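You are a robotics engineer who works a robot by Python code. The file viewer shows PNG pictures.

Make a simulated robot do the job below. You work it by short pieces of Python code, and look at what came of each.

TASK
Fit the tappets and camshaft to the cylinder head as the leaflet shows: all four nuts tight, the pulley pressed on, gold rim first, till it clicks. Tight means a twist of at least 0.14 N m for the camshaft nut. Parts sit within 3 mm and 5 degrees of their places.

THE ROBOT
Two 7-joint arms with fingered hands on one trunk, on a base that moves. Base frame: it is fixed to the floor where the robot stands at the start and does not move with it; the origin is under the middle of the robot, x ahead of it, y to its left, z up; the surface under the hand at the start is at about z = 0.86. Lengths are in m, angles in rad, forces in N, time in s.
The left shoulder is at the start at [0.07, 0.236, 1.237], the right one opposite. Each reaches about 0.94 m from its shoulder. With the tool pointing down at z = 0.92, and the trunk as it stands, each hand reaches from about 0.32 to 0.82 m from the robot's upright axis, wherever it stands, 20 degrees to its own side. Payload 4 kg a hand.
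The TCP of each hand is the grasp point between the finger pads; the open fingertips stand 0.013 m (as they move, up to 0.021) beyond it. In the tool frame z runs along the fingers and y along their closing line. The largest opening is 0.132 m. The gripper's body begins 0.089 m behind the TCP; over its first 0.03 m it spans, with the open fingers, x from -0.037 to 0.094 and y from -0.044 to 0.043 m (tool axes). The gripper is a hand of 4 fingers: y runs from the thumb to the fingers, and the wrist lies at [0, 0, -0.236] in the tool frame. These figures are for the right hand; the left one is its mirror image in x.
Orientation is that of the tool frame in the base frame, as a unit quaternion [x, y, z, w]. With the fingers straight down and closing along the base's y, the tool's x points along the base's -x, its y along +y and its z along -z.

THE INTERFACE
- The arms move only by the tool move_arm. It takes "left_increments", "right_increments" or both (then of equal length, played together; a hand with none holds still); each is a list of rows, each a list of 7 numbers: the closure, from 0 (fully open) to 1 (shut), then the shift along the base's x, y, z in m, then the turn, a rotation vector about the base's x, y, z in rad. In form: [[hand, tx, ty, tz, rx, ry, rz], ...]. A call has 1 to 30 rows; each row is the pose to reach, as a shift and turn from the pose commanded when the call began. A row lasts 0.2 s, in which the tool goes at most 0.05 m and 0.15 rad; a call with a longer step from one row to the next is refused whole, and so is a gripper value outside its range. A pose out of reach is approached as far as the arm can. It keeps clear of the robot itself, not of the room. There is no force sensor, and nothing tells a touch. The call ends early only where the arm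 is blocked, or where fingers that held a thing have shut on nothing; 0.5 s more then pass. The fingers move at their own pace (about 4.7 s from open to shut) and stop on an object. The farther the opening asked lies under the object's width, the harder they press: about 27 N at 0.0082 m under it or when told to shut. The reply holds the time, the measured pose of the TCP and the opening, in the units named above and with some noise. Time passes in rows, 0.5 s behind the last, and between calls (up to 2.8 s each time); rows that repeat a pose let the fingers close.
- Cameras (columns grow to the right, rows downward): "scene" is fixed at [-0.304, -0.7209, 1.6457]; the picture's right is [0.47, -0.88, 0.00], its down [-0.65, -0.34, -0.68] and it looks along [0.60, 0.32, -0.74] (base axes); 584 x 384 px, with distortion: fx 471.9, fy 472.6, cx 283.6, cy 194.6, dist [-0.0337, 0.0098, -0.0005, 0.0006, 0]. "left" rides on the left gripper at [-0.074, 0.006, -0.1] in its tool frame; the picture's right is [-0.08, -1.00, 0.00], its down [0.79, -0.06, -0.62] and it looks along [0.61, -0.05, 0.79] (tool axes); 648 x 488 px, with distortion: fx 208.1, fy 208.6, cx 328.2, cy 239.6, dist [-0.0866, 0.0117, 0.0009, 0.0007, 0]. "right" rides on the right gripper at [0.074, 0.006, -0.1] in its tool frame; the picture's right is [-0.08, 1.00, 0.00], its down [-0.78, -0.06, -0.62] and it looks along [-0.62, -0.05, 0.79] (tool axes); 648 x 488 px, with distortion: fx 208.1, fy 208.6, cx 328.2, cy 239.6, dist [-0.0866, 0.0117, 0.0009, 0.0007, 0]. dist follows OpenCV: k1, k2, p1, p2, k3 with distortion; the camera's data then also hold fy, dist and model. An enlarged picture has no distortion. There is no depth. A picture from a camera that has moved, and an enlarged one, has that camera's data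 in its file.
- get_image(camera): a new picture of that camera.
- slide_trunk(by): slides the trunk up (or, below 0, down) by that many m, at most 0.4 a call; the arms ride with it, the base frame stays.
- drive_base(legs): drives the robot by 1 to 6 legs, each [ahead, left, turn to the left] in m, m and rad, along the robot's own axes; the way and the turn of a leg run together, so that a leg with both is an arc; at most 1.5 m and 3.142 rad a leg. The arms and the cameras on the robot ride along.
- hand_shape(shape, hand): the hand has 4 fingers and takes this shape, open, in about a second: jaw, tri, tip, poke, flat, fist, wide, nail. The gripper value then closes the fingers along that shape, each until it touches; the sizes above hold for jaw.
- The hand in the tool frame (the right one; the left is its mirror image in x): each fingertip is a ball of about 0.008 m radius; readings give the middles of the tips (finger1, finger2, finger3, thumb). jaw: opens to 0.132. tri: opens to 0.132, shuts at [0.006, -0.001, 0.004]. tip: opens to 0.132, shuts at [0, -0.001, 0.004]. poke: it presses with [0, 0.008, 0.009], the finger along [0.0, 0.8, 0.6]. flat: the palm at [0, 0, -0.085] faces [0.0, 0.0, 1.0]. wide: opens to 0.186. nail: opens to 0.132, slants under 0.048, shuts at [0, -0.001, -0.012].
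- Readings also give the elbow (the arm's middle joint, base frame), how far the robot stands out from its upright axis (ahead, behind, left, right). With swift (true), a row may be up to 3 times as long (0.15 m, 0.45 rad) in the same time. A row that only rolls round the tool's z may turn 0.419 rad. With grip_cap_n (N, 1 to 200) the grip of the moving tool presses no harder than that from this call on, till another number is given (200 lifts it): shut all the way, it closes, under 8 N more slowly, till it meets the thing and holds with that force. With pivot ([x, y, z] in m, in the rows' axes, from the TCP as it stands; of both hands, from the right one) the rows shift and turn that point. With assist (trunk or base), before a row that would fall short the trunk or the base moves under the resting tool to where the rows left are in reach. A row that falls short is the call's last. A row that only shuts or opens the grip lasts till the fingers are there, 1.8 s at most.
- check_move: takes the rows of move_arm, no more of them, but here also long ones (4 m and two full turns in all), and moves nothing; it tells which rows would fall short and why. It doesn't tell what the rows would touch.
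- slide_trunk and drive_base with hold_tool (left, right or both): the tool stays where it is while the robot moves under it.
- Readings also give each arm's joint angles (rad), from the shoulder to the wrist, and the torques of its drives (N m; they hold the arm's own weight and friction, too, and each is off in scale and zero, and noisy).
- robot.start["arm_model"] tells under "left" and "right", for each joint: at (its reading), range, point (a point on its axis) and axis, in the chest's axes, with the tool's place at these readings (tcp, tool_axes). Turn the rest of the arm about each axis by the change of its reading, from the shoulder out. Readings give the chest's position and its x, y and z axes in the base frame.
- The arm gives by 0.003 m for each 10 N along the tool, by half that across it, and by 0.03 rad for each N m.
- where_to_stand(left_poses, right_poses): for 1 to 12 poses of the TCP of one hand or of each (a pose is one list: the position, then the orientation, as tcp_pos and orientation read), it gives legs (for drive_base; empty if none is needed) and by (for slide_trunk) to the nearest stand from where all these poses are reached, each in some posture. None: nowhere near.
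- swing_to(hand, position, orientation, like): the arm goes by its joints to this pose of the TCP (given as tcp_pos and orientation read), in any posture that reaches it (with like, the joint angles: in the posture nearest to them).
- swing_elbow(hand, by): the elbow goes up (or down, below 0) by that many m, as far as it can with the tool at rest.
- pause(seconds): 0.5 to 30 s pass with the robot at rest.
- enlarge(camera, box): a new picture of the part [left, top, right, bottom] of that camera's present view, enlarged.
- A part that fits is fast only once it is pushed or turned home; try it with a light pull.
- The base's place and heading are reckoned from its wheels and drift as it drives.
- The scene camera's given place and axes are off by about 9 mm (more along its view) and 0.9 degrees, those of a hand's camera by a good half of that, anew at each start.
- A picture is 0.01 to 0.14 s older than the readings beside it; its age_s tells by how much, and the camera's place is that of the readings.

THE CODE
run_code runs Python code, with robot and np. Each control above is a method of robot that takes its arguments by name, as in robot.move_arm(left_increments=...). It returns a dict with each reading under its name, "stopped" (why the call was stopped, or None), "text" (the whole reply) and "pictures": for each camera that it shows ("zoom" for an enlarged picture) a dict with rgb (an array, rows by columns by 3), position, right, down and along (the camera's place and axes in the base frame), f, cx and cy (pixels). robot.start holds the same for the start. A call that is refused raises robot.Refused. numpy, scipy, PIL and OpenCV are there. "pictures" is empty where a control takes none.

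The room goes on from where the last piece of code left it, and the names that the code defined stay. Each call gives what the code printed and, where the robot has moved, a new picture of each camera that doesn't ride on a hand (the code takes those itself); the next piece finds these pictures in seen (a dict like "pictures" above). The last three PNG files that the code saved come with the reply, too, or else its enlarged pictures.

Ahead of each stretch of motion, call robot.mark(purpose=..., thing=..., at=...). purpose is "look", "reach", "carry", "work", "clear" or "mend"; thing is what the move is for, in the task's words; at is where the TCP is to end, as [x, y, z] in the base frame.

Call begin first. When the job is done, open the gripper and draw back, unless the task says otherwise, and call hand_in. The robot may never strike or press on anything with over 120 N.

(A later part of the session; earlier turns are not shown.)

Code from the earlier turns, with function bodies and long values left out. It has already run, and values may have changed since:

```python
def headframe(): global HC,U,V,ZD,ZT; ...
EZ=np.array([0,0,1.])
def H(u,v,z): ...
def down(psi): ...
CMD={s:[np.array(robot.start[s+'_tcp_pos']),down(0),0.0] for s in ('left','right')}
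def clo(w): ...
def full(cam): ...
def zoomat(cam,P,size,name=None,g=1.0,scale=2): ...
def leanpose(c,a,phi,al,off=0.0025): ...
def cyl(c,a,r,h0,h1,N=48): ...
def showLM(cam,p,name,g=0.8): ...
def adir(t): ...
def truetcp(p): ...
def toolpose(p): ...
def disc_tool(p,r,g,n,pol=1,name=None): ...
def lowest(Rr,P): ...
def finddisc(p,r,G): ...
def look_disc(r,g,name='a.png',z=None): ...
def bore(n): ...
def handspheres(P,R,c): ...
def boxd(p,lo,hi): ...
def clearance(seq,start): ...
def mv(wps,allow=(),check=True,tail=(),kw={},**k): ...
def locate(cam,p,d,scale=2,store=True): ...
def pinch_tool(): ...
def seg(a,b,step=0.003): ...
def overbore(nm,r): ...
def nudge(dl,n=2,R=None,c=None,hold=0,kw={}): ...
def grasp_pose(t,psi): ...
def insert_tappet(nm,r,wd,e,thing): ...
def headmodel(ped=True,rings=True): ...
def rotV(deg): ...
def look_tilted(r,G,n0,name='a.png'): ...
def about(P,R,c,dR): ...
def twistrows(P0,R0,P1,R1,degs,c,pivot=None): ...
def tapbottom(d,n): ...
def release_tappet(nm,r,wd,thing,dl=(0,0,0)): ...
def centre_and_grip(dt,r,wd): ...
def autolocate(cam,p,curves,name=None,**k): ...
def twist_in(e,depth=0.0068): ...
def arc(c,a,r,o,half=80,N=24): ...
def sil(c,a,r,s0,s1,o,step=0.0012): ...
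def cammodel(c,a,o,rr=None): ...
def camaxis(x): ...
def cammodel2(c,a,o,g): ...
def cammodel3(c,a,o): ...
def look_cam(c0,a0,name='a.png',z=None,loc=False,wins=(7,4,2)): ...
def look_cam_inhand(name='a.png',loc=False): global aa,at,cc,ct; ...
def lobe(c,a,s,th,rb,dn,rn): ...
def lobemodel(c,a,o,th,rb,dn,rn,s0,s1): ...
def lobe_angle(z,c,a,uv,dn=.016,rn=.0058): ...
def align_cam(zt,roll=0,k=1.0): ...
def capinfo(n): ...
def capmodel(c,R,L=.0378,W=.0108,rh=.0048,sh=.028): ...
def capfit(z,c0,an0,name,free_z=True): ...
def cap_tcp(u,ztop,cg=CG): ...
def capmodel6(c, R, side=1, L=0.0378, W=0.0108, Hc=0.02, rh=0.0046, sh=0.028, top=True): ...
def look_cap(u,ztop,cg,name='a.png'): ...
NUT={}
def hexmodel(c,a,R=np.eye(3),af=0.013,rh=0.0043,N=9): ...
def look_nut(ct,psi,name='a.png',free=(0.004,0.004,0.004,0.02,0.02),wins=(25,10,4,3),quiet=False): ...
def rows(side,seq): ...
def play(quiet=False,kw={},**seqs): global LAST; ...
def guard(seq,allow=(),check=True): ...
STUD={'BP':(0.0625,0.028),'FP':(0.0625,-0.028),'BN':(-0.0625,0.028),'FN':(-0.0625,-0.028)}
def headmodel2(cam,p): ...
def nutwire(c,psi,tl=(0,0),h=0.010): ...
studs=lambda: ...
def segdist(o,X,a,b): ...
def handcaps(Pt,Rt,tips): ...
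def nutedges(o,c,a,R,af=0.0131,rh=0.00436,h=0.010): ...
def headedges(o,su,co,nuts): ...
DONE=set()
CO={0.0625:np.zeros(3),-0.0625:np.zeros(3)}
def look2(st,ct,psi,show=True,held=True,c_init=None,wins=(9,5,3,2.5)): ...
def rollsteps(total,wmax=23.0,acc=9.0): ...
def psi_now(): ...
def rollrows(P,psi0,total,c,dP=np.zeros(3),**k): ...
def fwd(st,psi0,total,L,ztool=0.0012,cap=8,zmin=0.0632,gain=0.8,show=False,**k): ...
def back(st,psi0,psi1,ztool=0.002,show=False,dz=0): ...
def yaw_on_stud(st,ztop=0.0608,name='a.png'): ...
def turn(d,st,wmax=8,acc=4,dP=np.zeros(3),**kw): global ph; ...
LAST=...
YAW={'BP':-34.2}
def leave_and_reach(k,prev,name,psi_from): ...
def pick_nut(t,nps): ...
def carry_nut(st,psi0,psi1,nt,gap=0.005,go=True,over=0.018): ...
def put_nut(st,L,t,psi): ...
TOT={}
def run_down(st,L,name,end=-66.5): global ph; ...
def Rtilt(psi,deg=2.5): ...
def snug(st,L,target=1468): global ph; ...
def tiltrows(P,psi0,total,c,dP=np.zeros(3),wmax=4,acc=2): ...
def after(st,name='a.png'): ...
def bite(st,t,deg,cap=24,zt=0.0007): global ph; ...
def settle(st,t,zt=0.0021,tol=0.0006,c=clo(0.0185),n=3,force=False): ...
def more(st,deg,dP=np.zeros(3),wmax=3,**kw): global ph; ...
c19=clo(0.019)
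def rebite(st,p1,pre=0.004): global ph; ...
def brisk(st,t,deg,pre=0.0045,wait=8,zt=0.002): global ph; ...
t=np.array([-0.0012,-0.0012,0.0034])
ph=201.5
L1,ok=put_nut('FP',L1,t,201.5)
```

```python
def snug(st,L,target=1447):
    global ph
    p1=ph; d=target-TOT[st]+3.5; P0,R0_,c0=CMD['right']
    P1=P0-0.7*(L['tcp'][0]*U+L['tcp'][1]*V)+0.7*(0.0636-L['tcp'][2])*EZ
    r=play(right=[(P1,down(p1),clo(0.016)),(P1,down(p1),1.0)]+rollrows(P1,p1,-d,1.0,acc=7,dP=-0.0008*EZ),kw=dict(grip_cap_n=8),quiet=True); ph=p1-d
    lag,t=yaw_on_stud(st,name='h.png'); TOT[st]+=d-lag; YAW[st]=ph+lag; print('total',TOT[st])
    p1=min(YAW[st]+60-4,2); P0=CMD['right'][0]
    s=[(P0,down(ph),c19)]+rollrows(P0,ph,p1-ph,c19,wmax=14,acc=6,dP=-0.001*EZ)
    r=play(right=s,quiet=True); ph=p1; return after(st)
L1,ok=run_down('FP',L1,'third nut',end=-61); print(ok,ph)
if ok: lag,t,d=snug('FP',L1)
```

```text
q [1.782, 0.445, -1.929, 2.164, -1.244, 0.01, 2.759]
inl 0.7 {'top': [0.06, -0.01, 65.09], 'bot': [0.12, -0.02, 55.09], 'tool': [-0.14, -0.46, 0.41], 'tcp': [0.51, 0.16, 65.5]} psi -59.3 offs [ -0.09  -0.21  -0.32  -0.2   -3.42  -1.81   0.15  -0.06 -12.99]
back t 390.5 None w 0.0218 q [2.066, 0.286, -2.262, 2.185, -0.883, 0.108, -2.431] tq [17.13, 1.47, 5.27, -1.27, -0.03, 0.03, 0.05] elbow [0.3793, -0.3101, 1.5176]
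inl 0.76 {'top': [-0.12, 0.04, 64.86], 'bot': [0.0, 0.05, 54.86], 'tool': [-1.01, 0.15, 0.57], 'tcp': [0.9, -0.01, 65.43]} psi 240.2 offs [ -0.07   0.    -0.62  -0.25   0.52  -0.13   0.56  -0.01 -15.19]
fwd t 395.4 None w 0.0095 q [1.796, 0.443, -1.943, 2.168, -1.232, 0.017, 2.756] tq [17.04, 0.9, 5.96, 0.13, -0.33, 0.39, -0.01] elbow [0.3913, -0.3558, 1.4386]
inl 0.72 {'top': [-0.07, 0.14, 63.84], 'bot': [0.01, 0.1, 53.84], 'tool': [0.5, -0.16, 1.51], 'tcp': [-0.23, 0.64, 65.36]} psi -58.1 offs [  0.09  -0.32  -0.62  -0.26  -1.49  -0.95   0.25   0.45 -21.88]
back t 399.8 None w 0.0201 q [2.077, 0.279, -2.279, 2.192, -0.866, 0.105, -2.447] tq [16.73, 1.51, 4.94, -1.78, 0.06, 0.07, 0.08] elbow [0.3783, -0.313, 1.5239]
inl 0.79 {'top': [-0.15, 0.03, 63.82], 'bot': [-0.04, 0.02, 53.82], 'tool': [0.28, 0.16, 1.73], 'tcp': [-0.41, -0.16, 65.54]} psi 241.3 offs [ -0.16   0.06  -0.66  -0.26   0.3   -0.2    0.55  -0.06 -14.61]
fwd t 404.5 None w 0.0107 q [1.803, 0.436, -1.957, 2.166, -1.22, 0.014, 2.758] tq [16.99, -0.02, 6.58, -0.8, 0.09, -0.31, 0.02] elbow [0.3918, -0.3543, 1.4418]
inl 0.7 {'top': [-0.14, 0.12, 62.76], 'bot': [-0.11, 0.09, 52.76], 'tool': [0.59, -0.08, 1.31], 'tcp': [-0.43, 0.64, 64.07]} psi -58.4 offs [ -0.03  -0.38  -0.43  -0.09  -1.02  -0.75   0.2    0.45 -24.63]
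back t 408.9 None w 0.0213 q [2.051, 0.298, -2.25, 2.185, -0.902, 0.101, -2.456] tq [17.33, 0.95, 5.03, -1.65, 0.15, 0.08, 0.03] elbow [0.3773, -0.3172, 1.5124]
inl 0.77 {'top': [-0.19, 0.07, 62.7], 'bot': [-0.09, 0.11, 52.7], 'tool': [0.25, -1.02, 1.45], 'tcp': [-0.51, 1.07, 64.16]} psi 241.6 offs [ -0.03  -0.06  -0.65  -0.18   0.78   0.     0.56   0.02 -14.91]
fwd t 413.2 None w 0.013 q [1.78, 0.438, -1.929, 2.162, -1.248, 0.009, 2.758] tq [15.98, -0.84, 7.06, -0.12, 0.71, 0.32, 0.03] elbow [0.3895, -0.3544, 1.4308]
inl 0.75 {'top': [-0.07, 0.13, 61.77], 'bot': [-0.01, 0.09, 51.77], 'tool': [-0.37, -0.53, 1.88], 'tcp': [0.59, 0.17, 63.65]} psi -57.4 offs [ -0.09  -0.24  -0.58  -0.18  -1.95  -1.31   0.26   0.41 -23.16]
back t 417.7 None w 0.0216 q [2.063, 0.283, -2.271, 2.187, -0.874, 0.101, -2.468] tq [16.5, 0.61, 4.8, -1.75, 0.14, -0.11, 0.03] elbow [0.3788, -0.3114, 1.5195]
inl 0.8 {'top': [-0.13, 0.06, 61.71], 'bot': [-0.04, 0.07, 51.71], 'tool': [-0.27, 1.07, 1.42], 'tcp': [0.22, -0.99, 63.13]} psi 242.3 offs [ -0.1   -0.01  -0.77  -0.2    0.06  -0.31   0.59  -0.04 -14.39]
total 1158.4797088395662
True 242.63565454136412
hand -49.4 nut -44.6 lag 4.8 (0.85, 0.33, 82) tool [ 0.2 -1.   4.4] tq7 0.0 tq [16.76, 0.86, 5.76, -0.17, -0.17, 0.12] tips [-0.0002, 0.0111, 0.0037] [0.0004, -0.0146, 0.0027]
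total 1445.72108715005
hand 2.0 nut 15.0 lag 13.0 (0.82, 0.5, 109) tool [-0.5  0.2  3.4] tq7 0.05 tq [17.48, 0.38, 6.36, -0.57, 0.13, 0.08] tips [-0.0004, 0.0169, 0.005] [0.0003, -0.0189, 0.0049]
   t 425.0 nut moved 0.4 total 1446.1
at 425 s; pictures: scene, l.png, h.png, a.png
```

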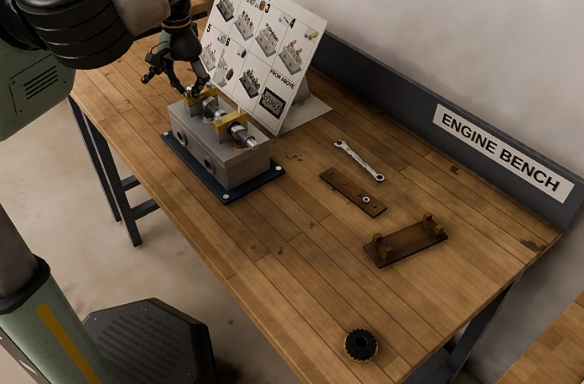

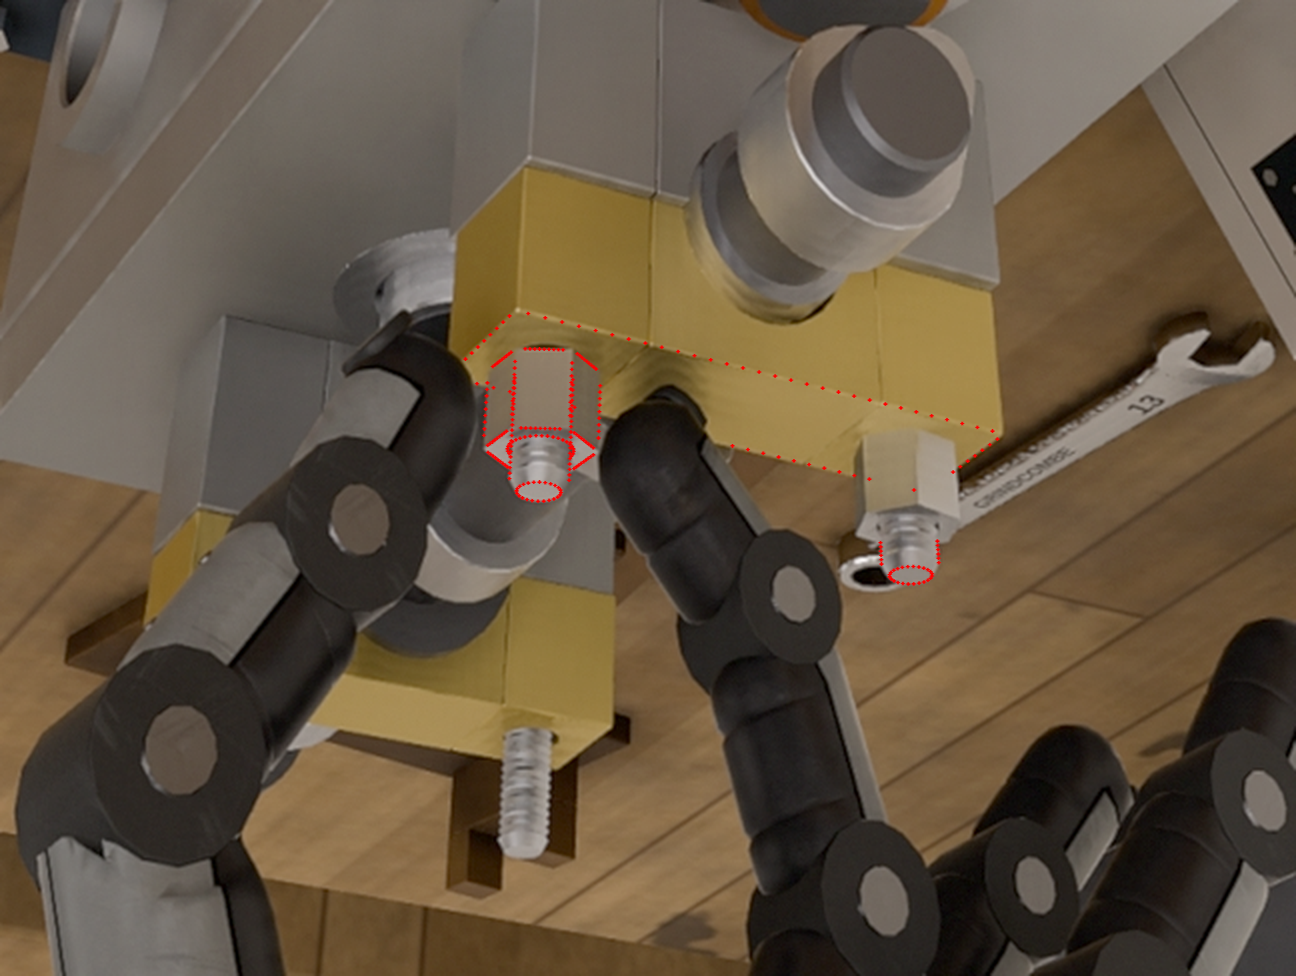

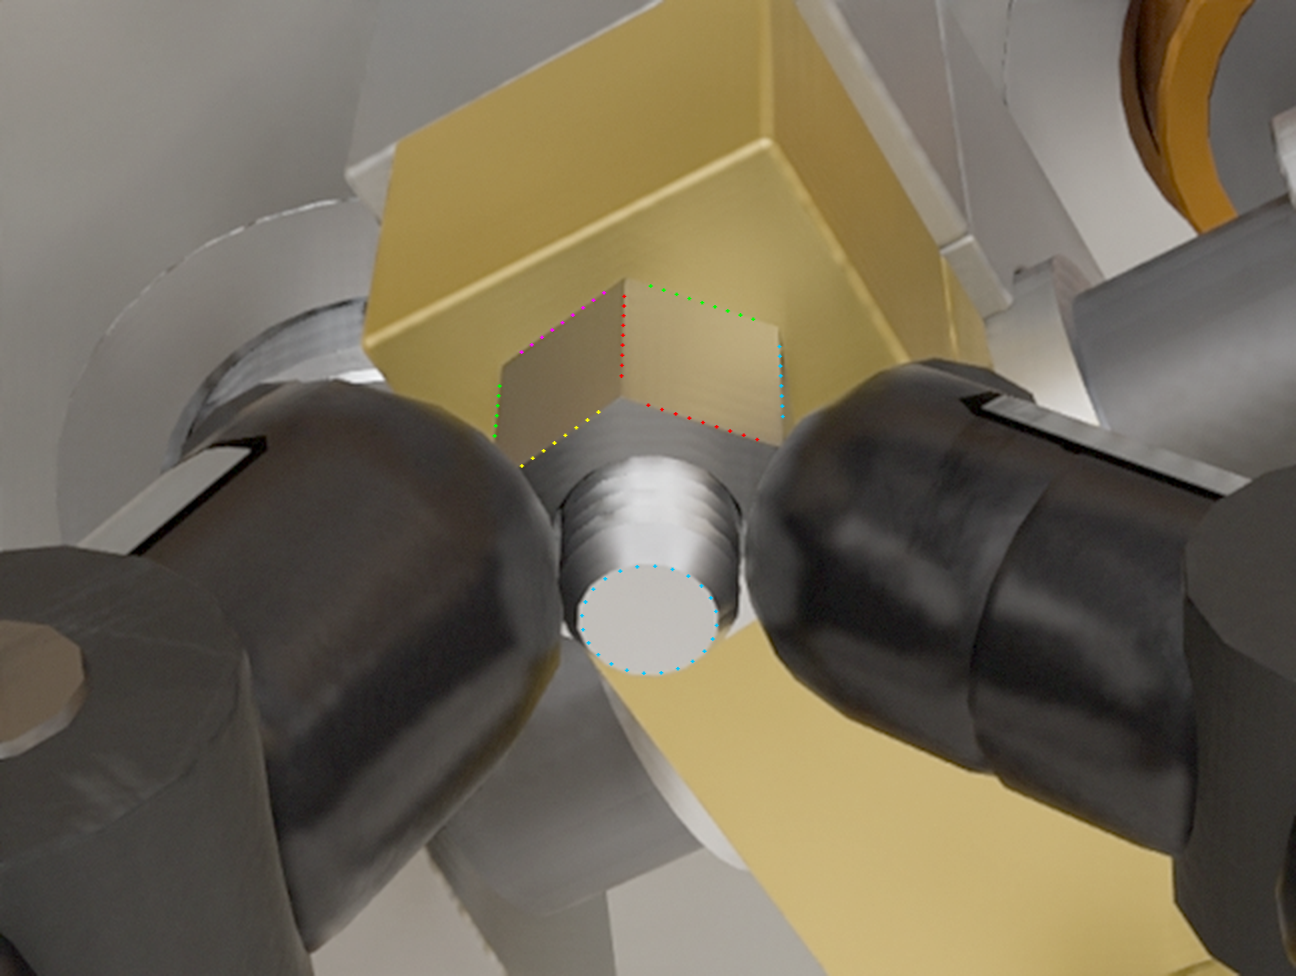

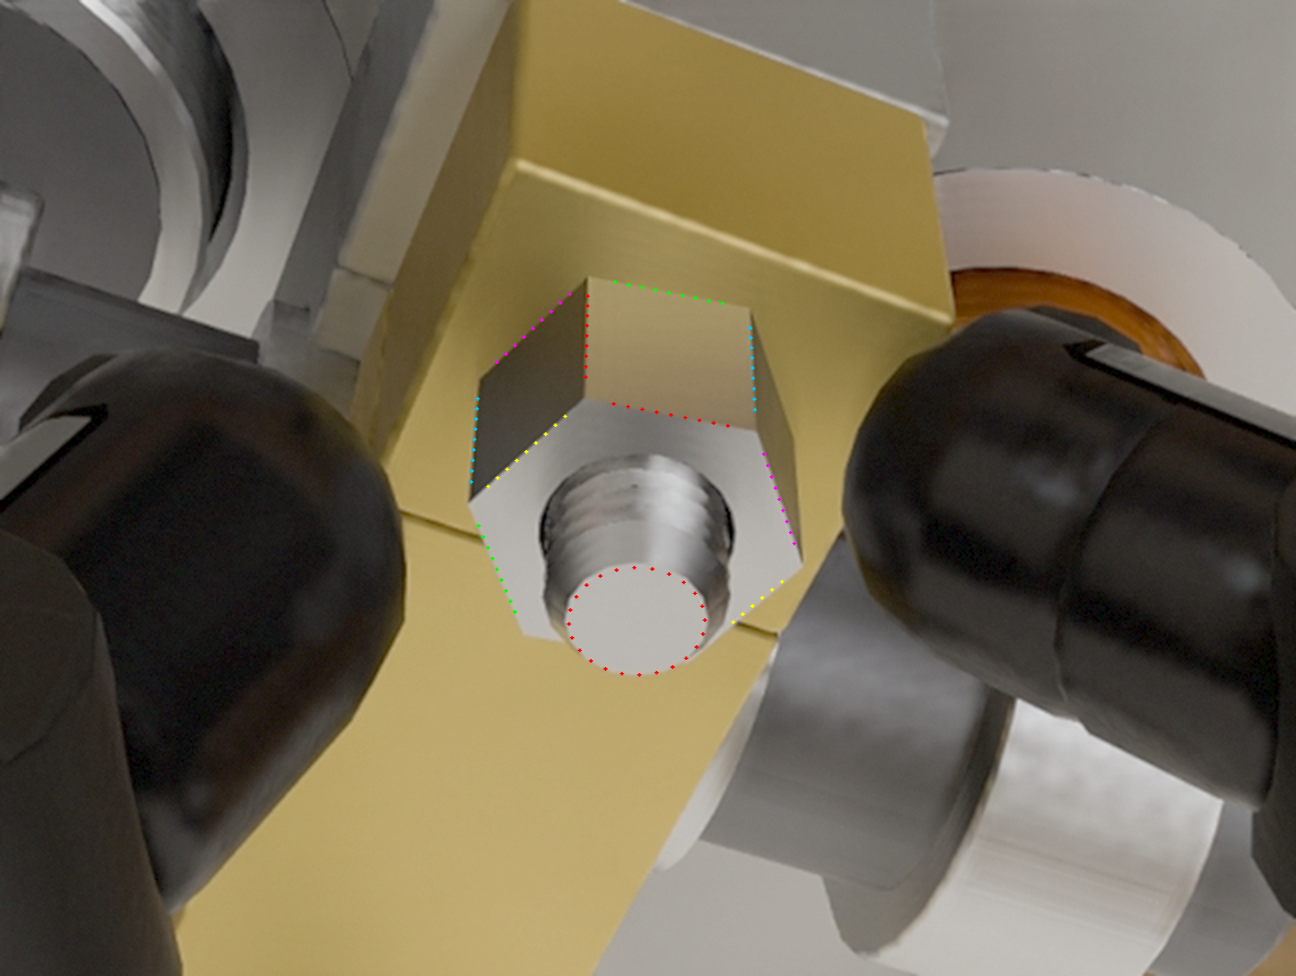

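```python
import inspect
print(after('FP'))
```

```text
hand 2.0 nut 15.1 lag 13.1 (0.8, 0.48, 110) tool [-0.5  0.2  3.4] tq7 0.05 tq [17.48, 0.38, 6.36, -0.57, 0.13, 0.08] tips [-0.0004, 0.0169, 0.005] [0.0003, -0.0189, 0.0049]
   t 425.0 nut moved -0.1 total 1446.0
(np.float64(13.099567678768796), array([-0.0005,  0.0002,  0.0034]), np.float64(-0.07168513555692613))
at 425 s; pictures: a.png
```

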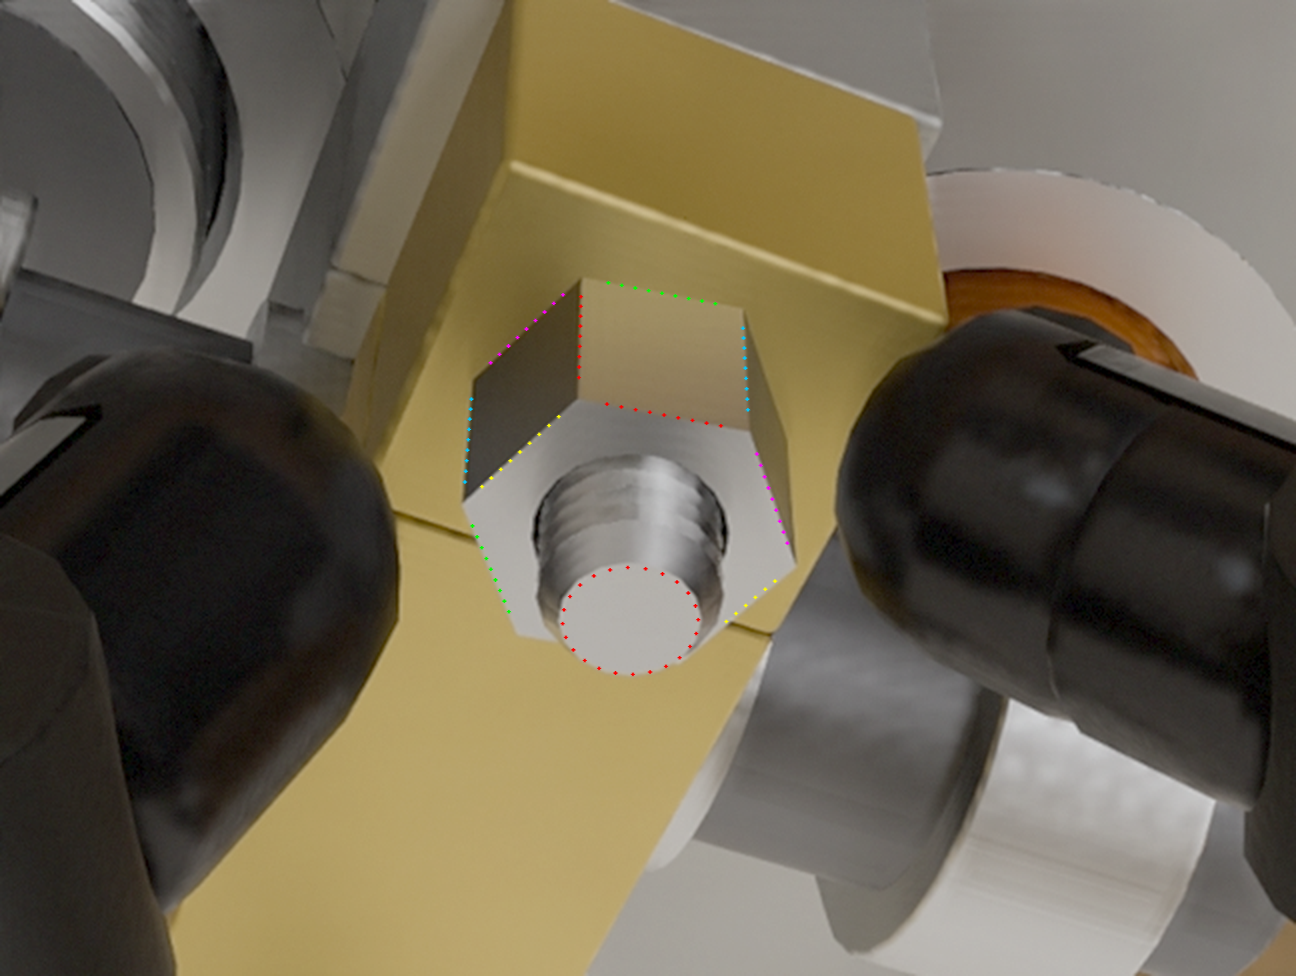

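```python
robot.mark(purpose='work',thing='third nut: tighten it',at=H(*STUD['FP'],0.0625).tolist())
lag,t,d=after('FP')
t=settle('FP',t,zt=0.002,n=1)
```

```text
hand 2.0 nut 15.1 lag 13.1 (0.75, 0.5, 110) tool [-0.5  0.2  3.4] tq7 0.05 tq [17.48, 0.38, 6.36, -0.57, 0.13, 0.08] tips [-0.0004, 0.0169, 0.005] [0.0003, -0.0189, 0.0049]
   t 425.0 nut moved -0.0 total 1446.0
hand 2.0 nut 15.3 lag 13.3 (0.8, 0.49, 127) tool [-0.4 -0.8  1.9] tq7 -0.02 tq [16.79, -0.09, 6.25, -0.82, 0.21, -0.02] tips [-0.0004, 0.0169, 0.005] [0.0003, -0.0189, 0.0049]
   t 425.8 nut moved -0.2 total 1445.8
at 426 s; pictures: scene, a.png
```

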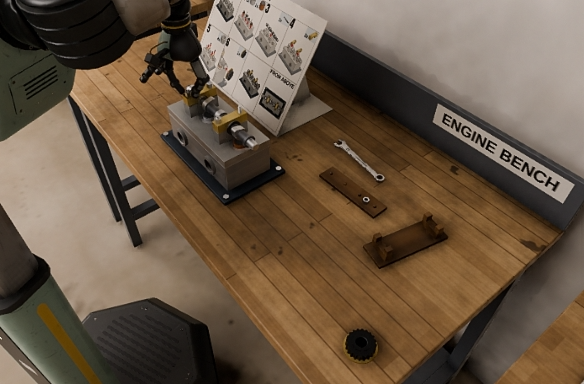

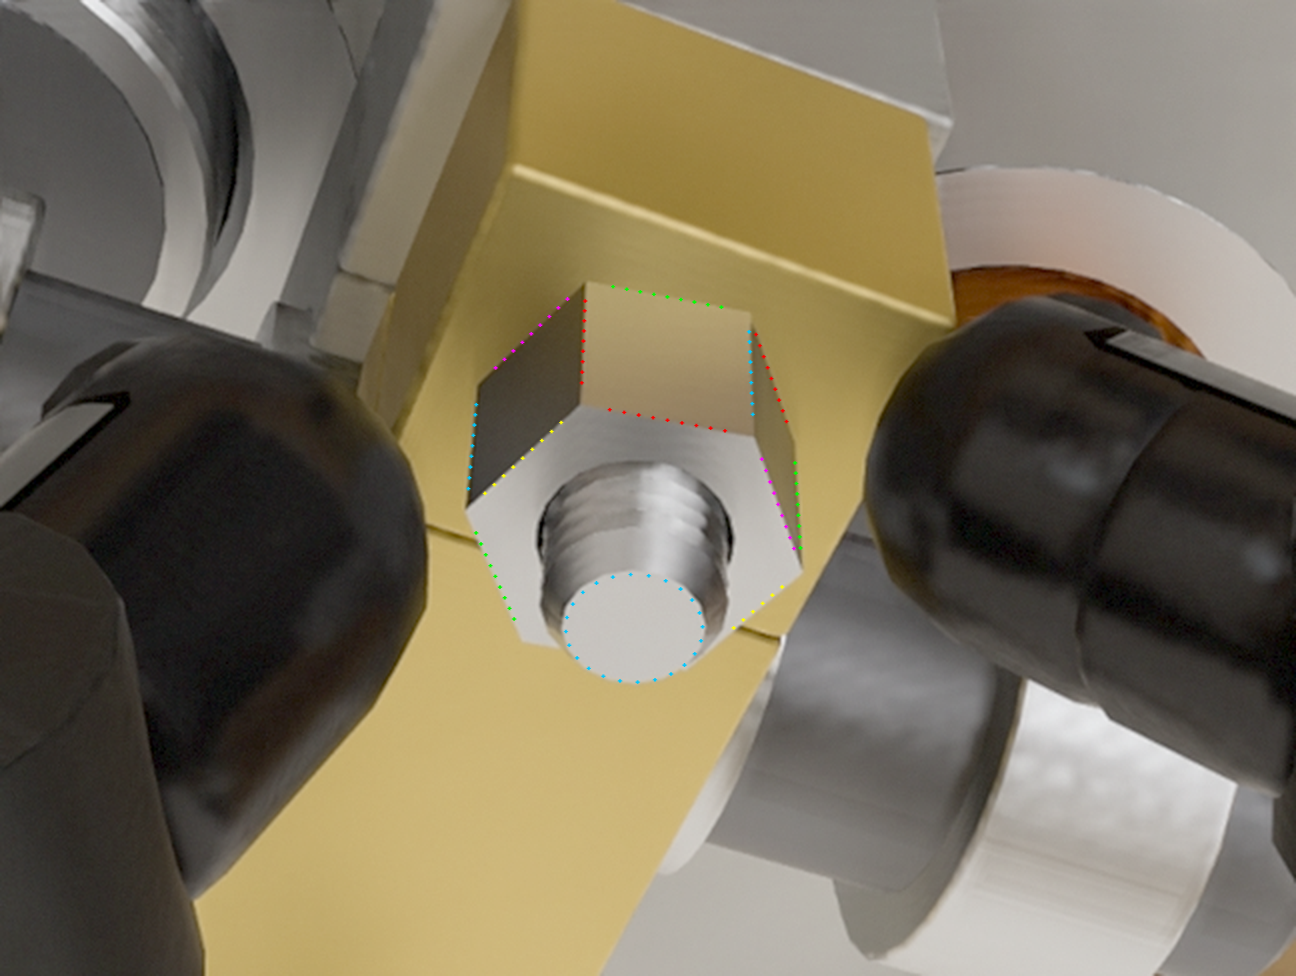

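```python
P1,R0_,c0=CMD['right']; R0_=down(ph); pre=0.004; Pd=P1-pre*EZ
s=[(P1,R0_,clo(0.016)),(P1,R0_,1.0),(P1,R0_,1.0)]+[(P1-pre*a*EZ,R0_,1.0) for a in(0.25,0.5,0.75,1)]
play(right=s,kw=dict(grip_cap_n=14),quiet=True); lag,t,d=after('FP','h.png')
if t[2]<0.003 and LAST['right_grip_width']<0.014:
    play(right=[(Pd,R0_,1.0)]*7,kw=dict(grip_cap_n=200),quiet=True); lag,t,d=after('FP')
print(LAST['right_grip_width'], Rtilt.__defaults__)
```

```text
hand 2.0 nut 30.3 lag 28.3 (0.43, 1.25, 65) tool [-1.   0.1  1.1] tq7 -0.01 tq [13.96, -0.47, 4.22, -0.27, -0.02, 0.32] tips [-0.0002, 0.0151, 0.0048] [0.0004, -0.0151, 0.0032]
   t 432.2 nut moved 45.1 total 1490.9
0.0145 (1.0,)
at 433 s; pictures: scene, h.png
```

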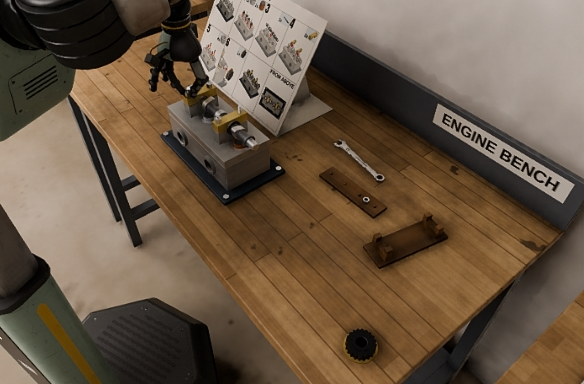

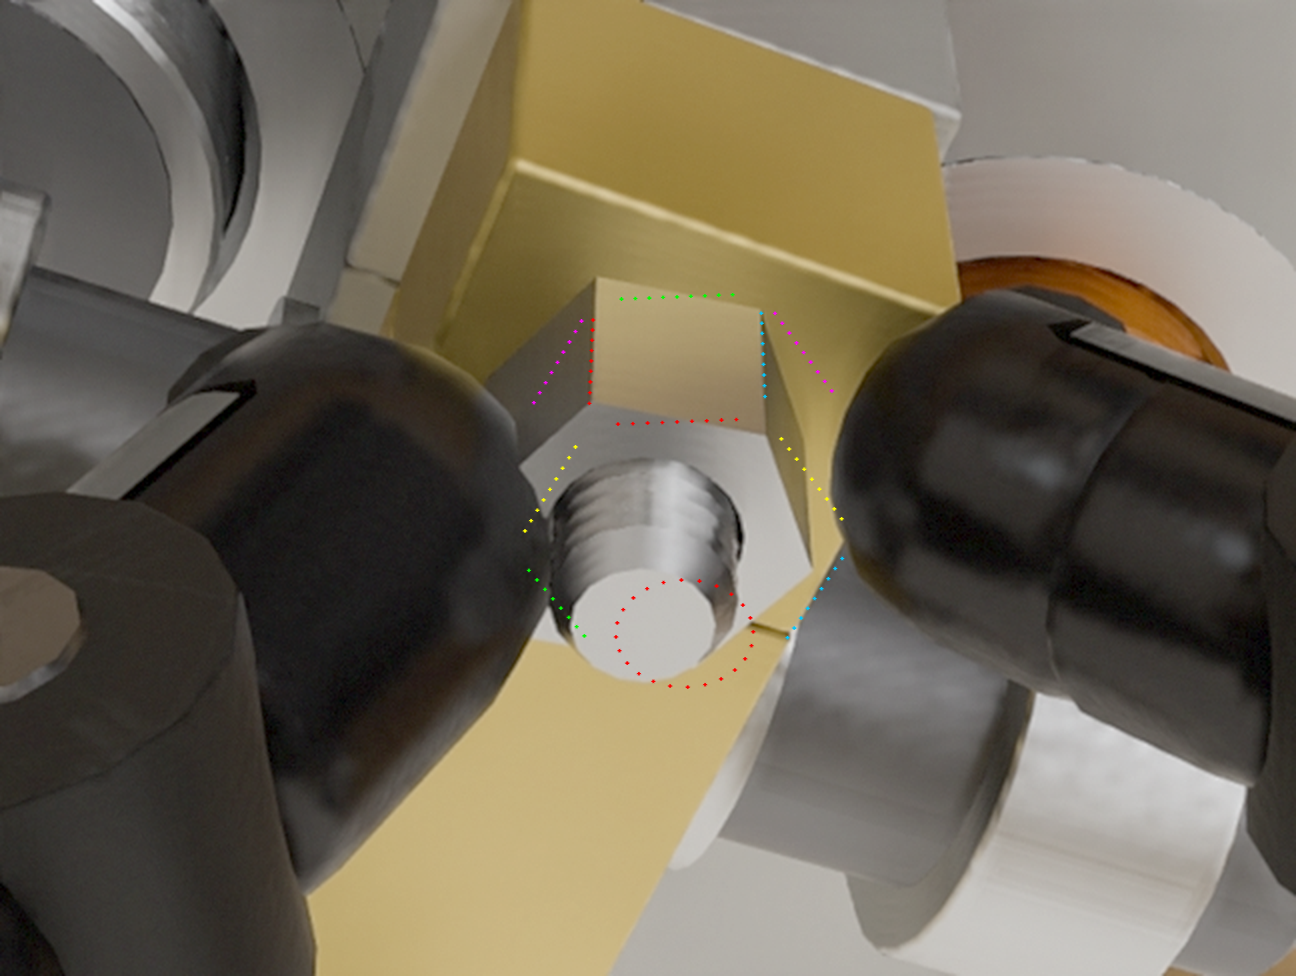

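```python
TOT['FP']=1446.0; YAW['FP']=15.1
s=[(P1-pre*a*EZ,R0_,1.0) for a in(0.6,0.2,-0.1,-0.1)]
play(right=s,quiet=True); lag,t,d=after('FP'); print(LAST['right_grip_width'])
```

```text
hand 2.0 nut 16.4 lag 14.4 (0.68, 0.63, 88) tool [-1.5 -1.5  3. ] tq7 0.06 tq [17.49, -0.08, 6.4, -0.86, 0.01, -0.16] tips [-0.0002, 0.0151, 0.0048] [0.0004, -0.0151, 0.0032]
   t 435.5 nut moved -1.3 total 1444.7
0.0144
at 436 s; pictures: scene, a.png
```

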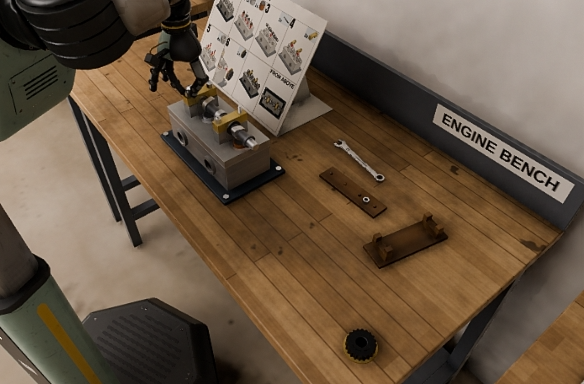

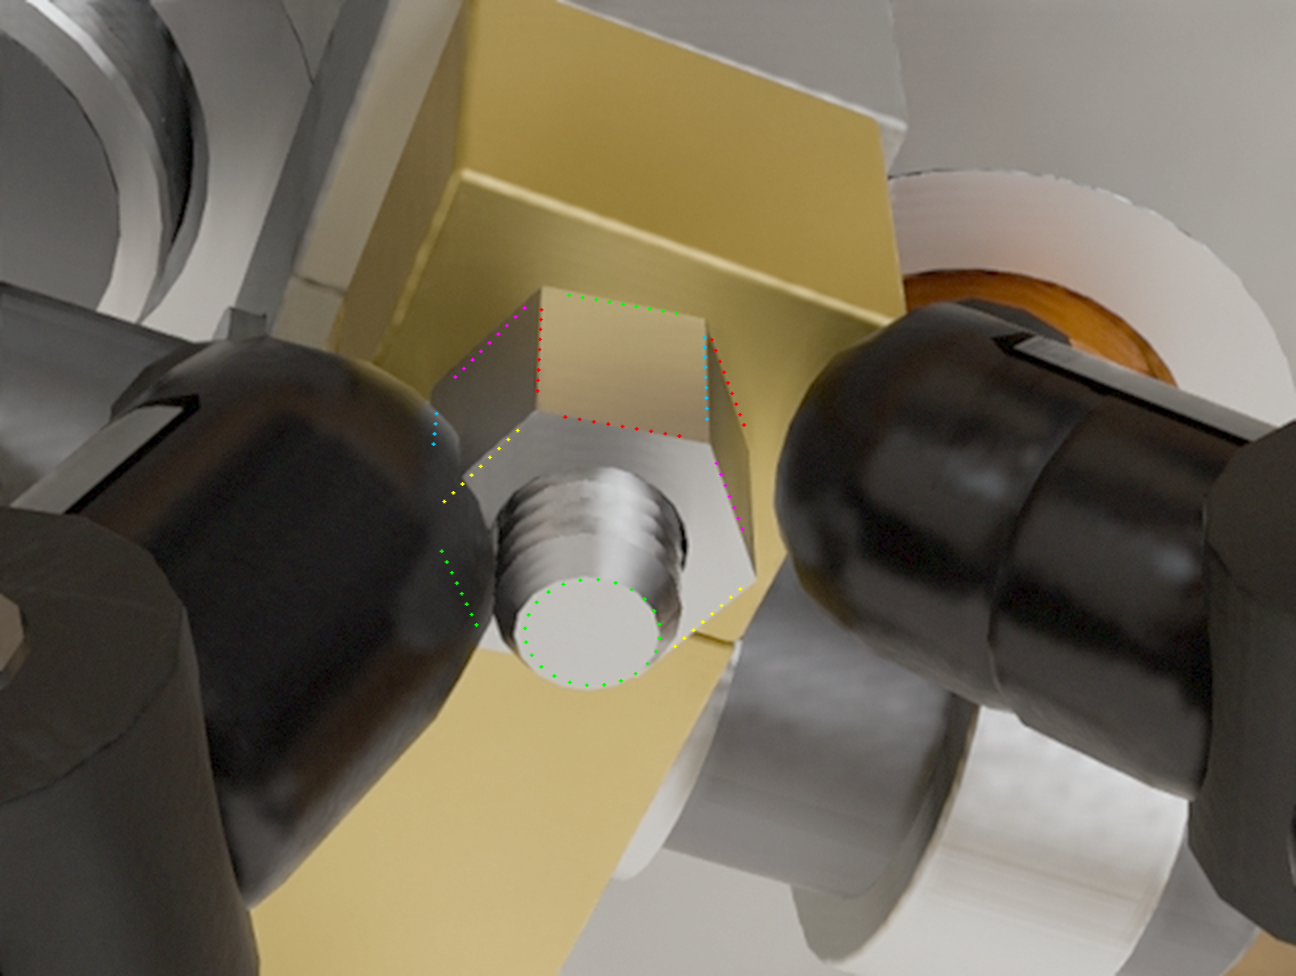

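```python
from PIL import Image
full('left'); z=zoomat('left',H(*STUD['FP'],0.058),0.03); Image.fromarray(z['rgb']).resize((1296,976),Image.LANCZOS).save('l.png')
z=zoomat('scene',H(*STUD['FP'],0.058),0.06); Image.fromarray(z['rgb']).resize((1168,768),Image.LANCZOS).save('h.png')
print(LAST['text'])
```

```text
clock: 435.5
left_tcp_pos: [0.3987, 0.2135, 1.0803]
left_orientation: [-0.706, 0.708, -0.001, 0.0]
left_grip_width: 0.1317
left_shape: jaw
left_fingertips: [[-0.023, 0.0746, 0.005], [0.0005, 0.0742, 0.0048], [0.023, 0.0745, 0.005], [-0.0001, -0.0755, 0.0039]]
left_joint angles: [1.997, 0.826, -2.019, 2.307, -1.285, 0.124, -0.138]
left_joint torques: [21.62, -0.32, 5.31, -1.59, -0.31, 0.14, 0.16]
left_elbow: [0.3089, 0.4687, 1.4707]
right_tcp_pos: [0.3958, -0.0892, 1.0237]
right_orientation: [-0.018, 1.0, 0.001, -0.001]
right_grip_width: 0.0144
right_shape: tip
right_fingertips: [[0.0231, 0.0781, 0.0038], [-0.0002, 0.0151, 0.0048], [-0.0229, 0.0787, 0.003], [0.0004, -0.0151, 0.0032]]
right_joint angles: [1.843, 0.417, -2.019, 2.166, -1.152, 0.023, 1.662]
right_joint torques: [17.49, -0.08, 6.4, -0.86, 0.01, -0.16, 0.06]
right_elbow: [0.3902, -0.3502, 1.4527]
right joints allow a turn about the tool's z of: [1.396, -4.712]
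trunk travel left (down, up): [-0.855, 0.085]
robot x, y, heading: [-0.0021, 0.0011, 0.001]
stands out: [0.488, 0.288, 0.55, 0.423]
chest position: [0.005, 0.0007, 1.3756]
chest axes: [[1.0, 0.0, -0.0034], [0.0, 1.0, -0.0005], [0.0034, 0.0005, 1.0]]
at 439 s; pictures: l.png, h.png
```

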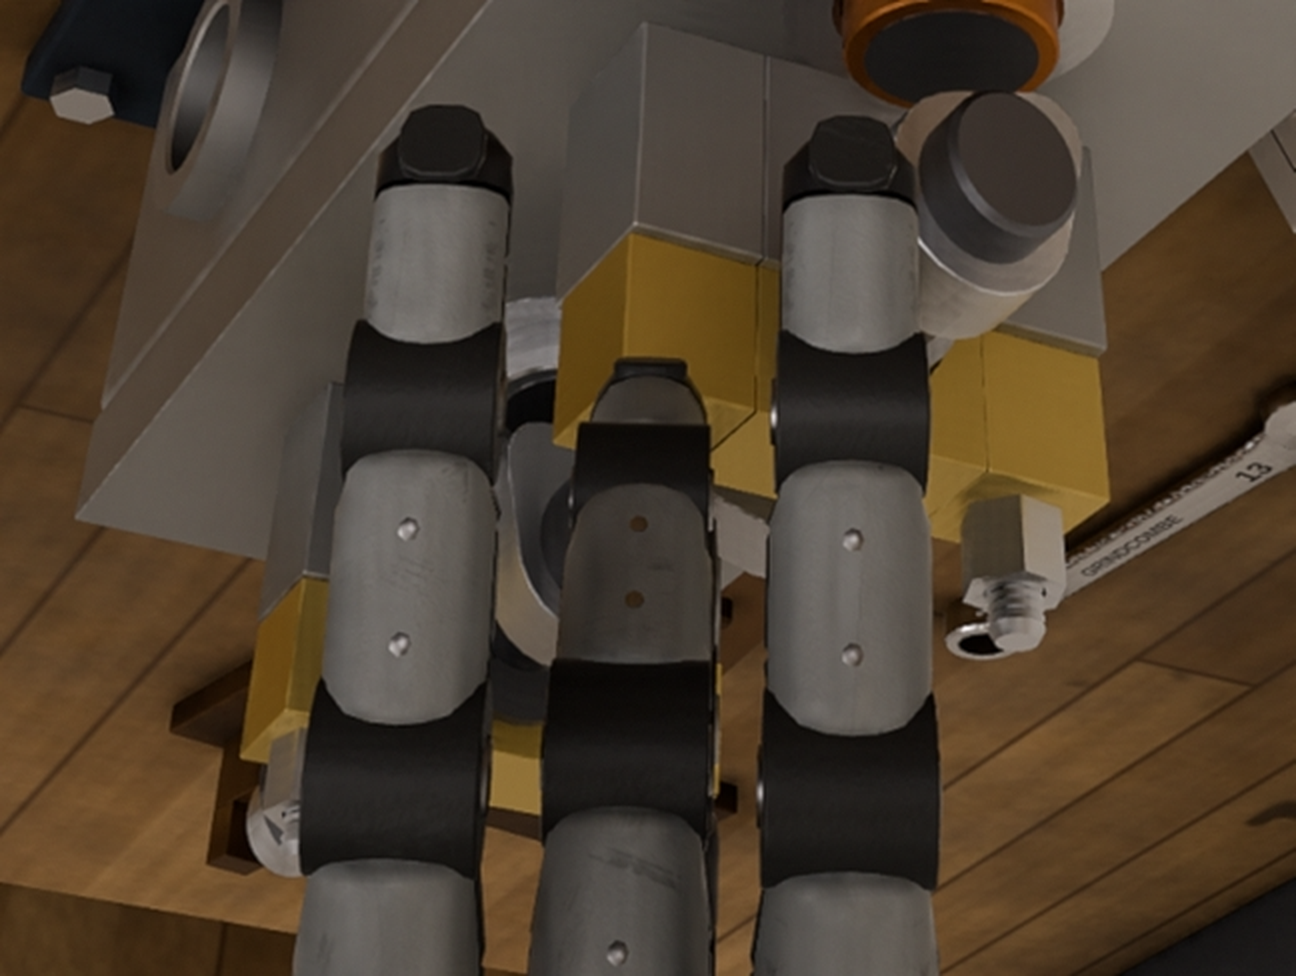

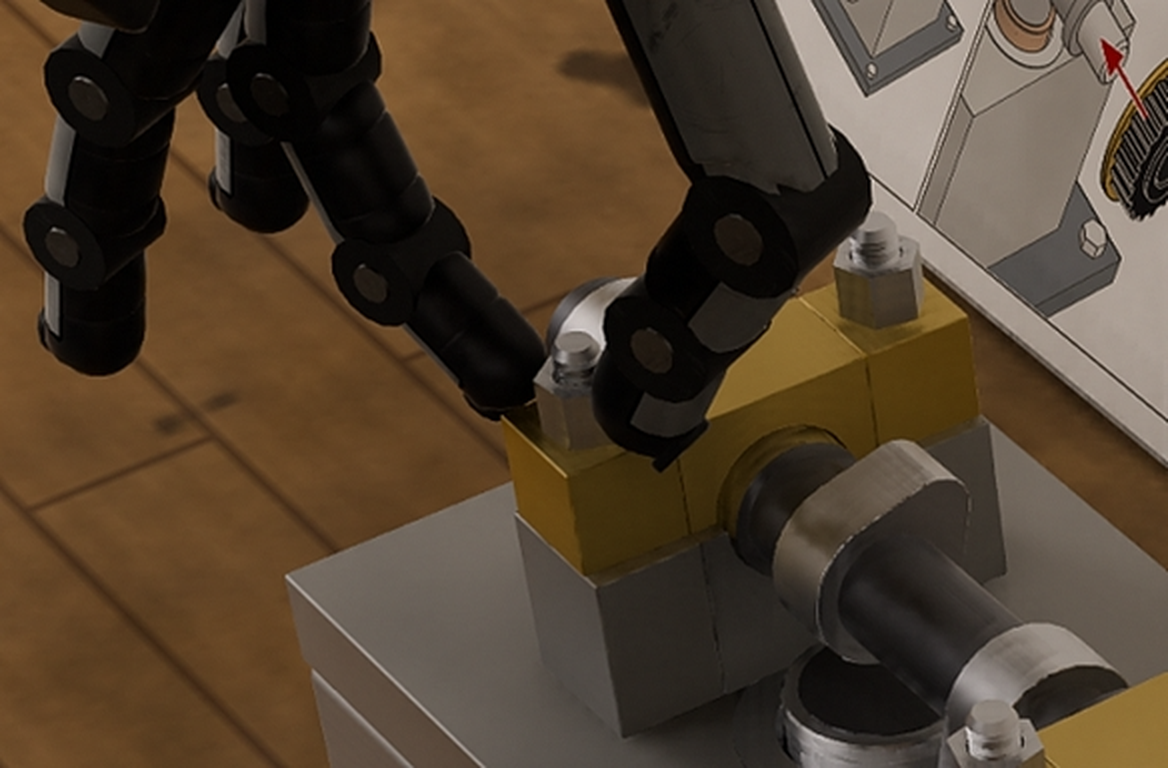

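```python
lag,t,d=more('FP',12,dP=-0.0015*EZ,wmax=4); print(LAST['right_grip_width'])
```

```text
hand -10.0 nut 12.9 lag 22.9 (0.77, 0.52, 103) tool [ 1.2 -1.1  0.7] tq7 0.07 tq [15.33, -0.34, 5.69, 0.74, 0.78, 0.88] tips [0.0003, 0.013, 0.0049] [0.0004, -0.0151, 0.0032]
   t 441.7 nut moved 3.5 total 1448.2
0.0141
at 442 s; pictures: scene, a.png
```

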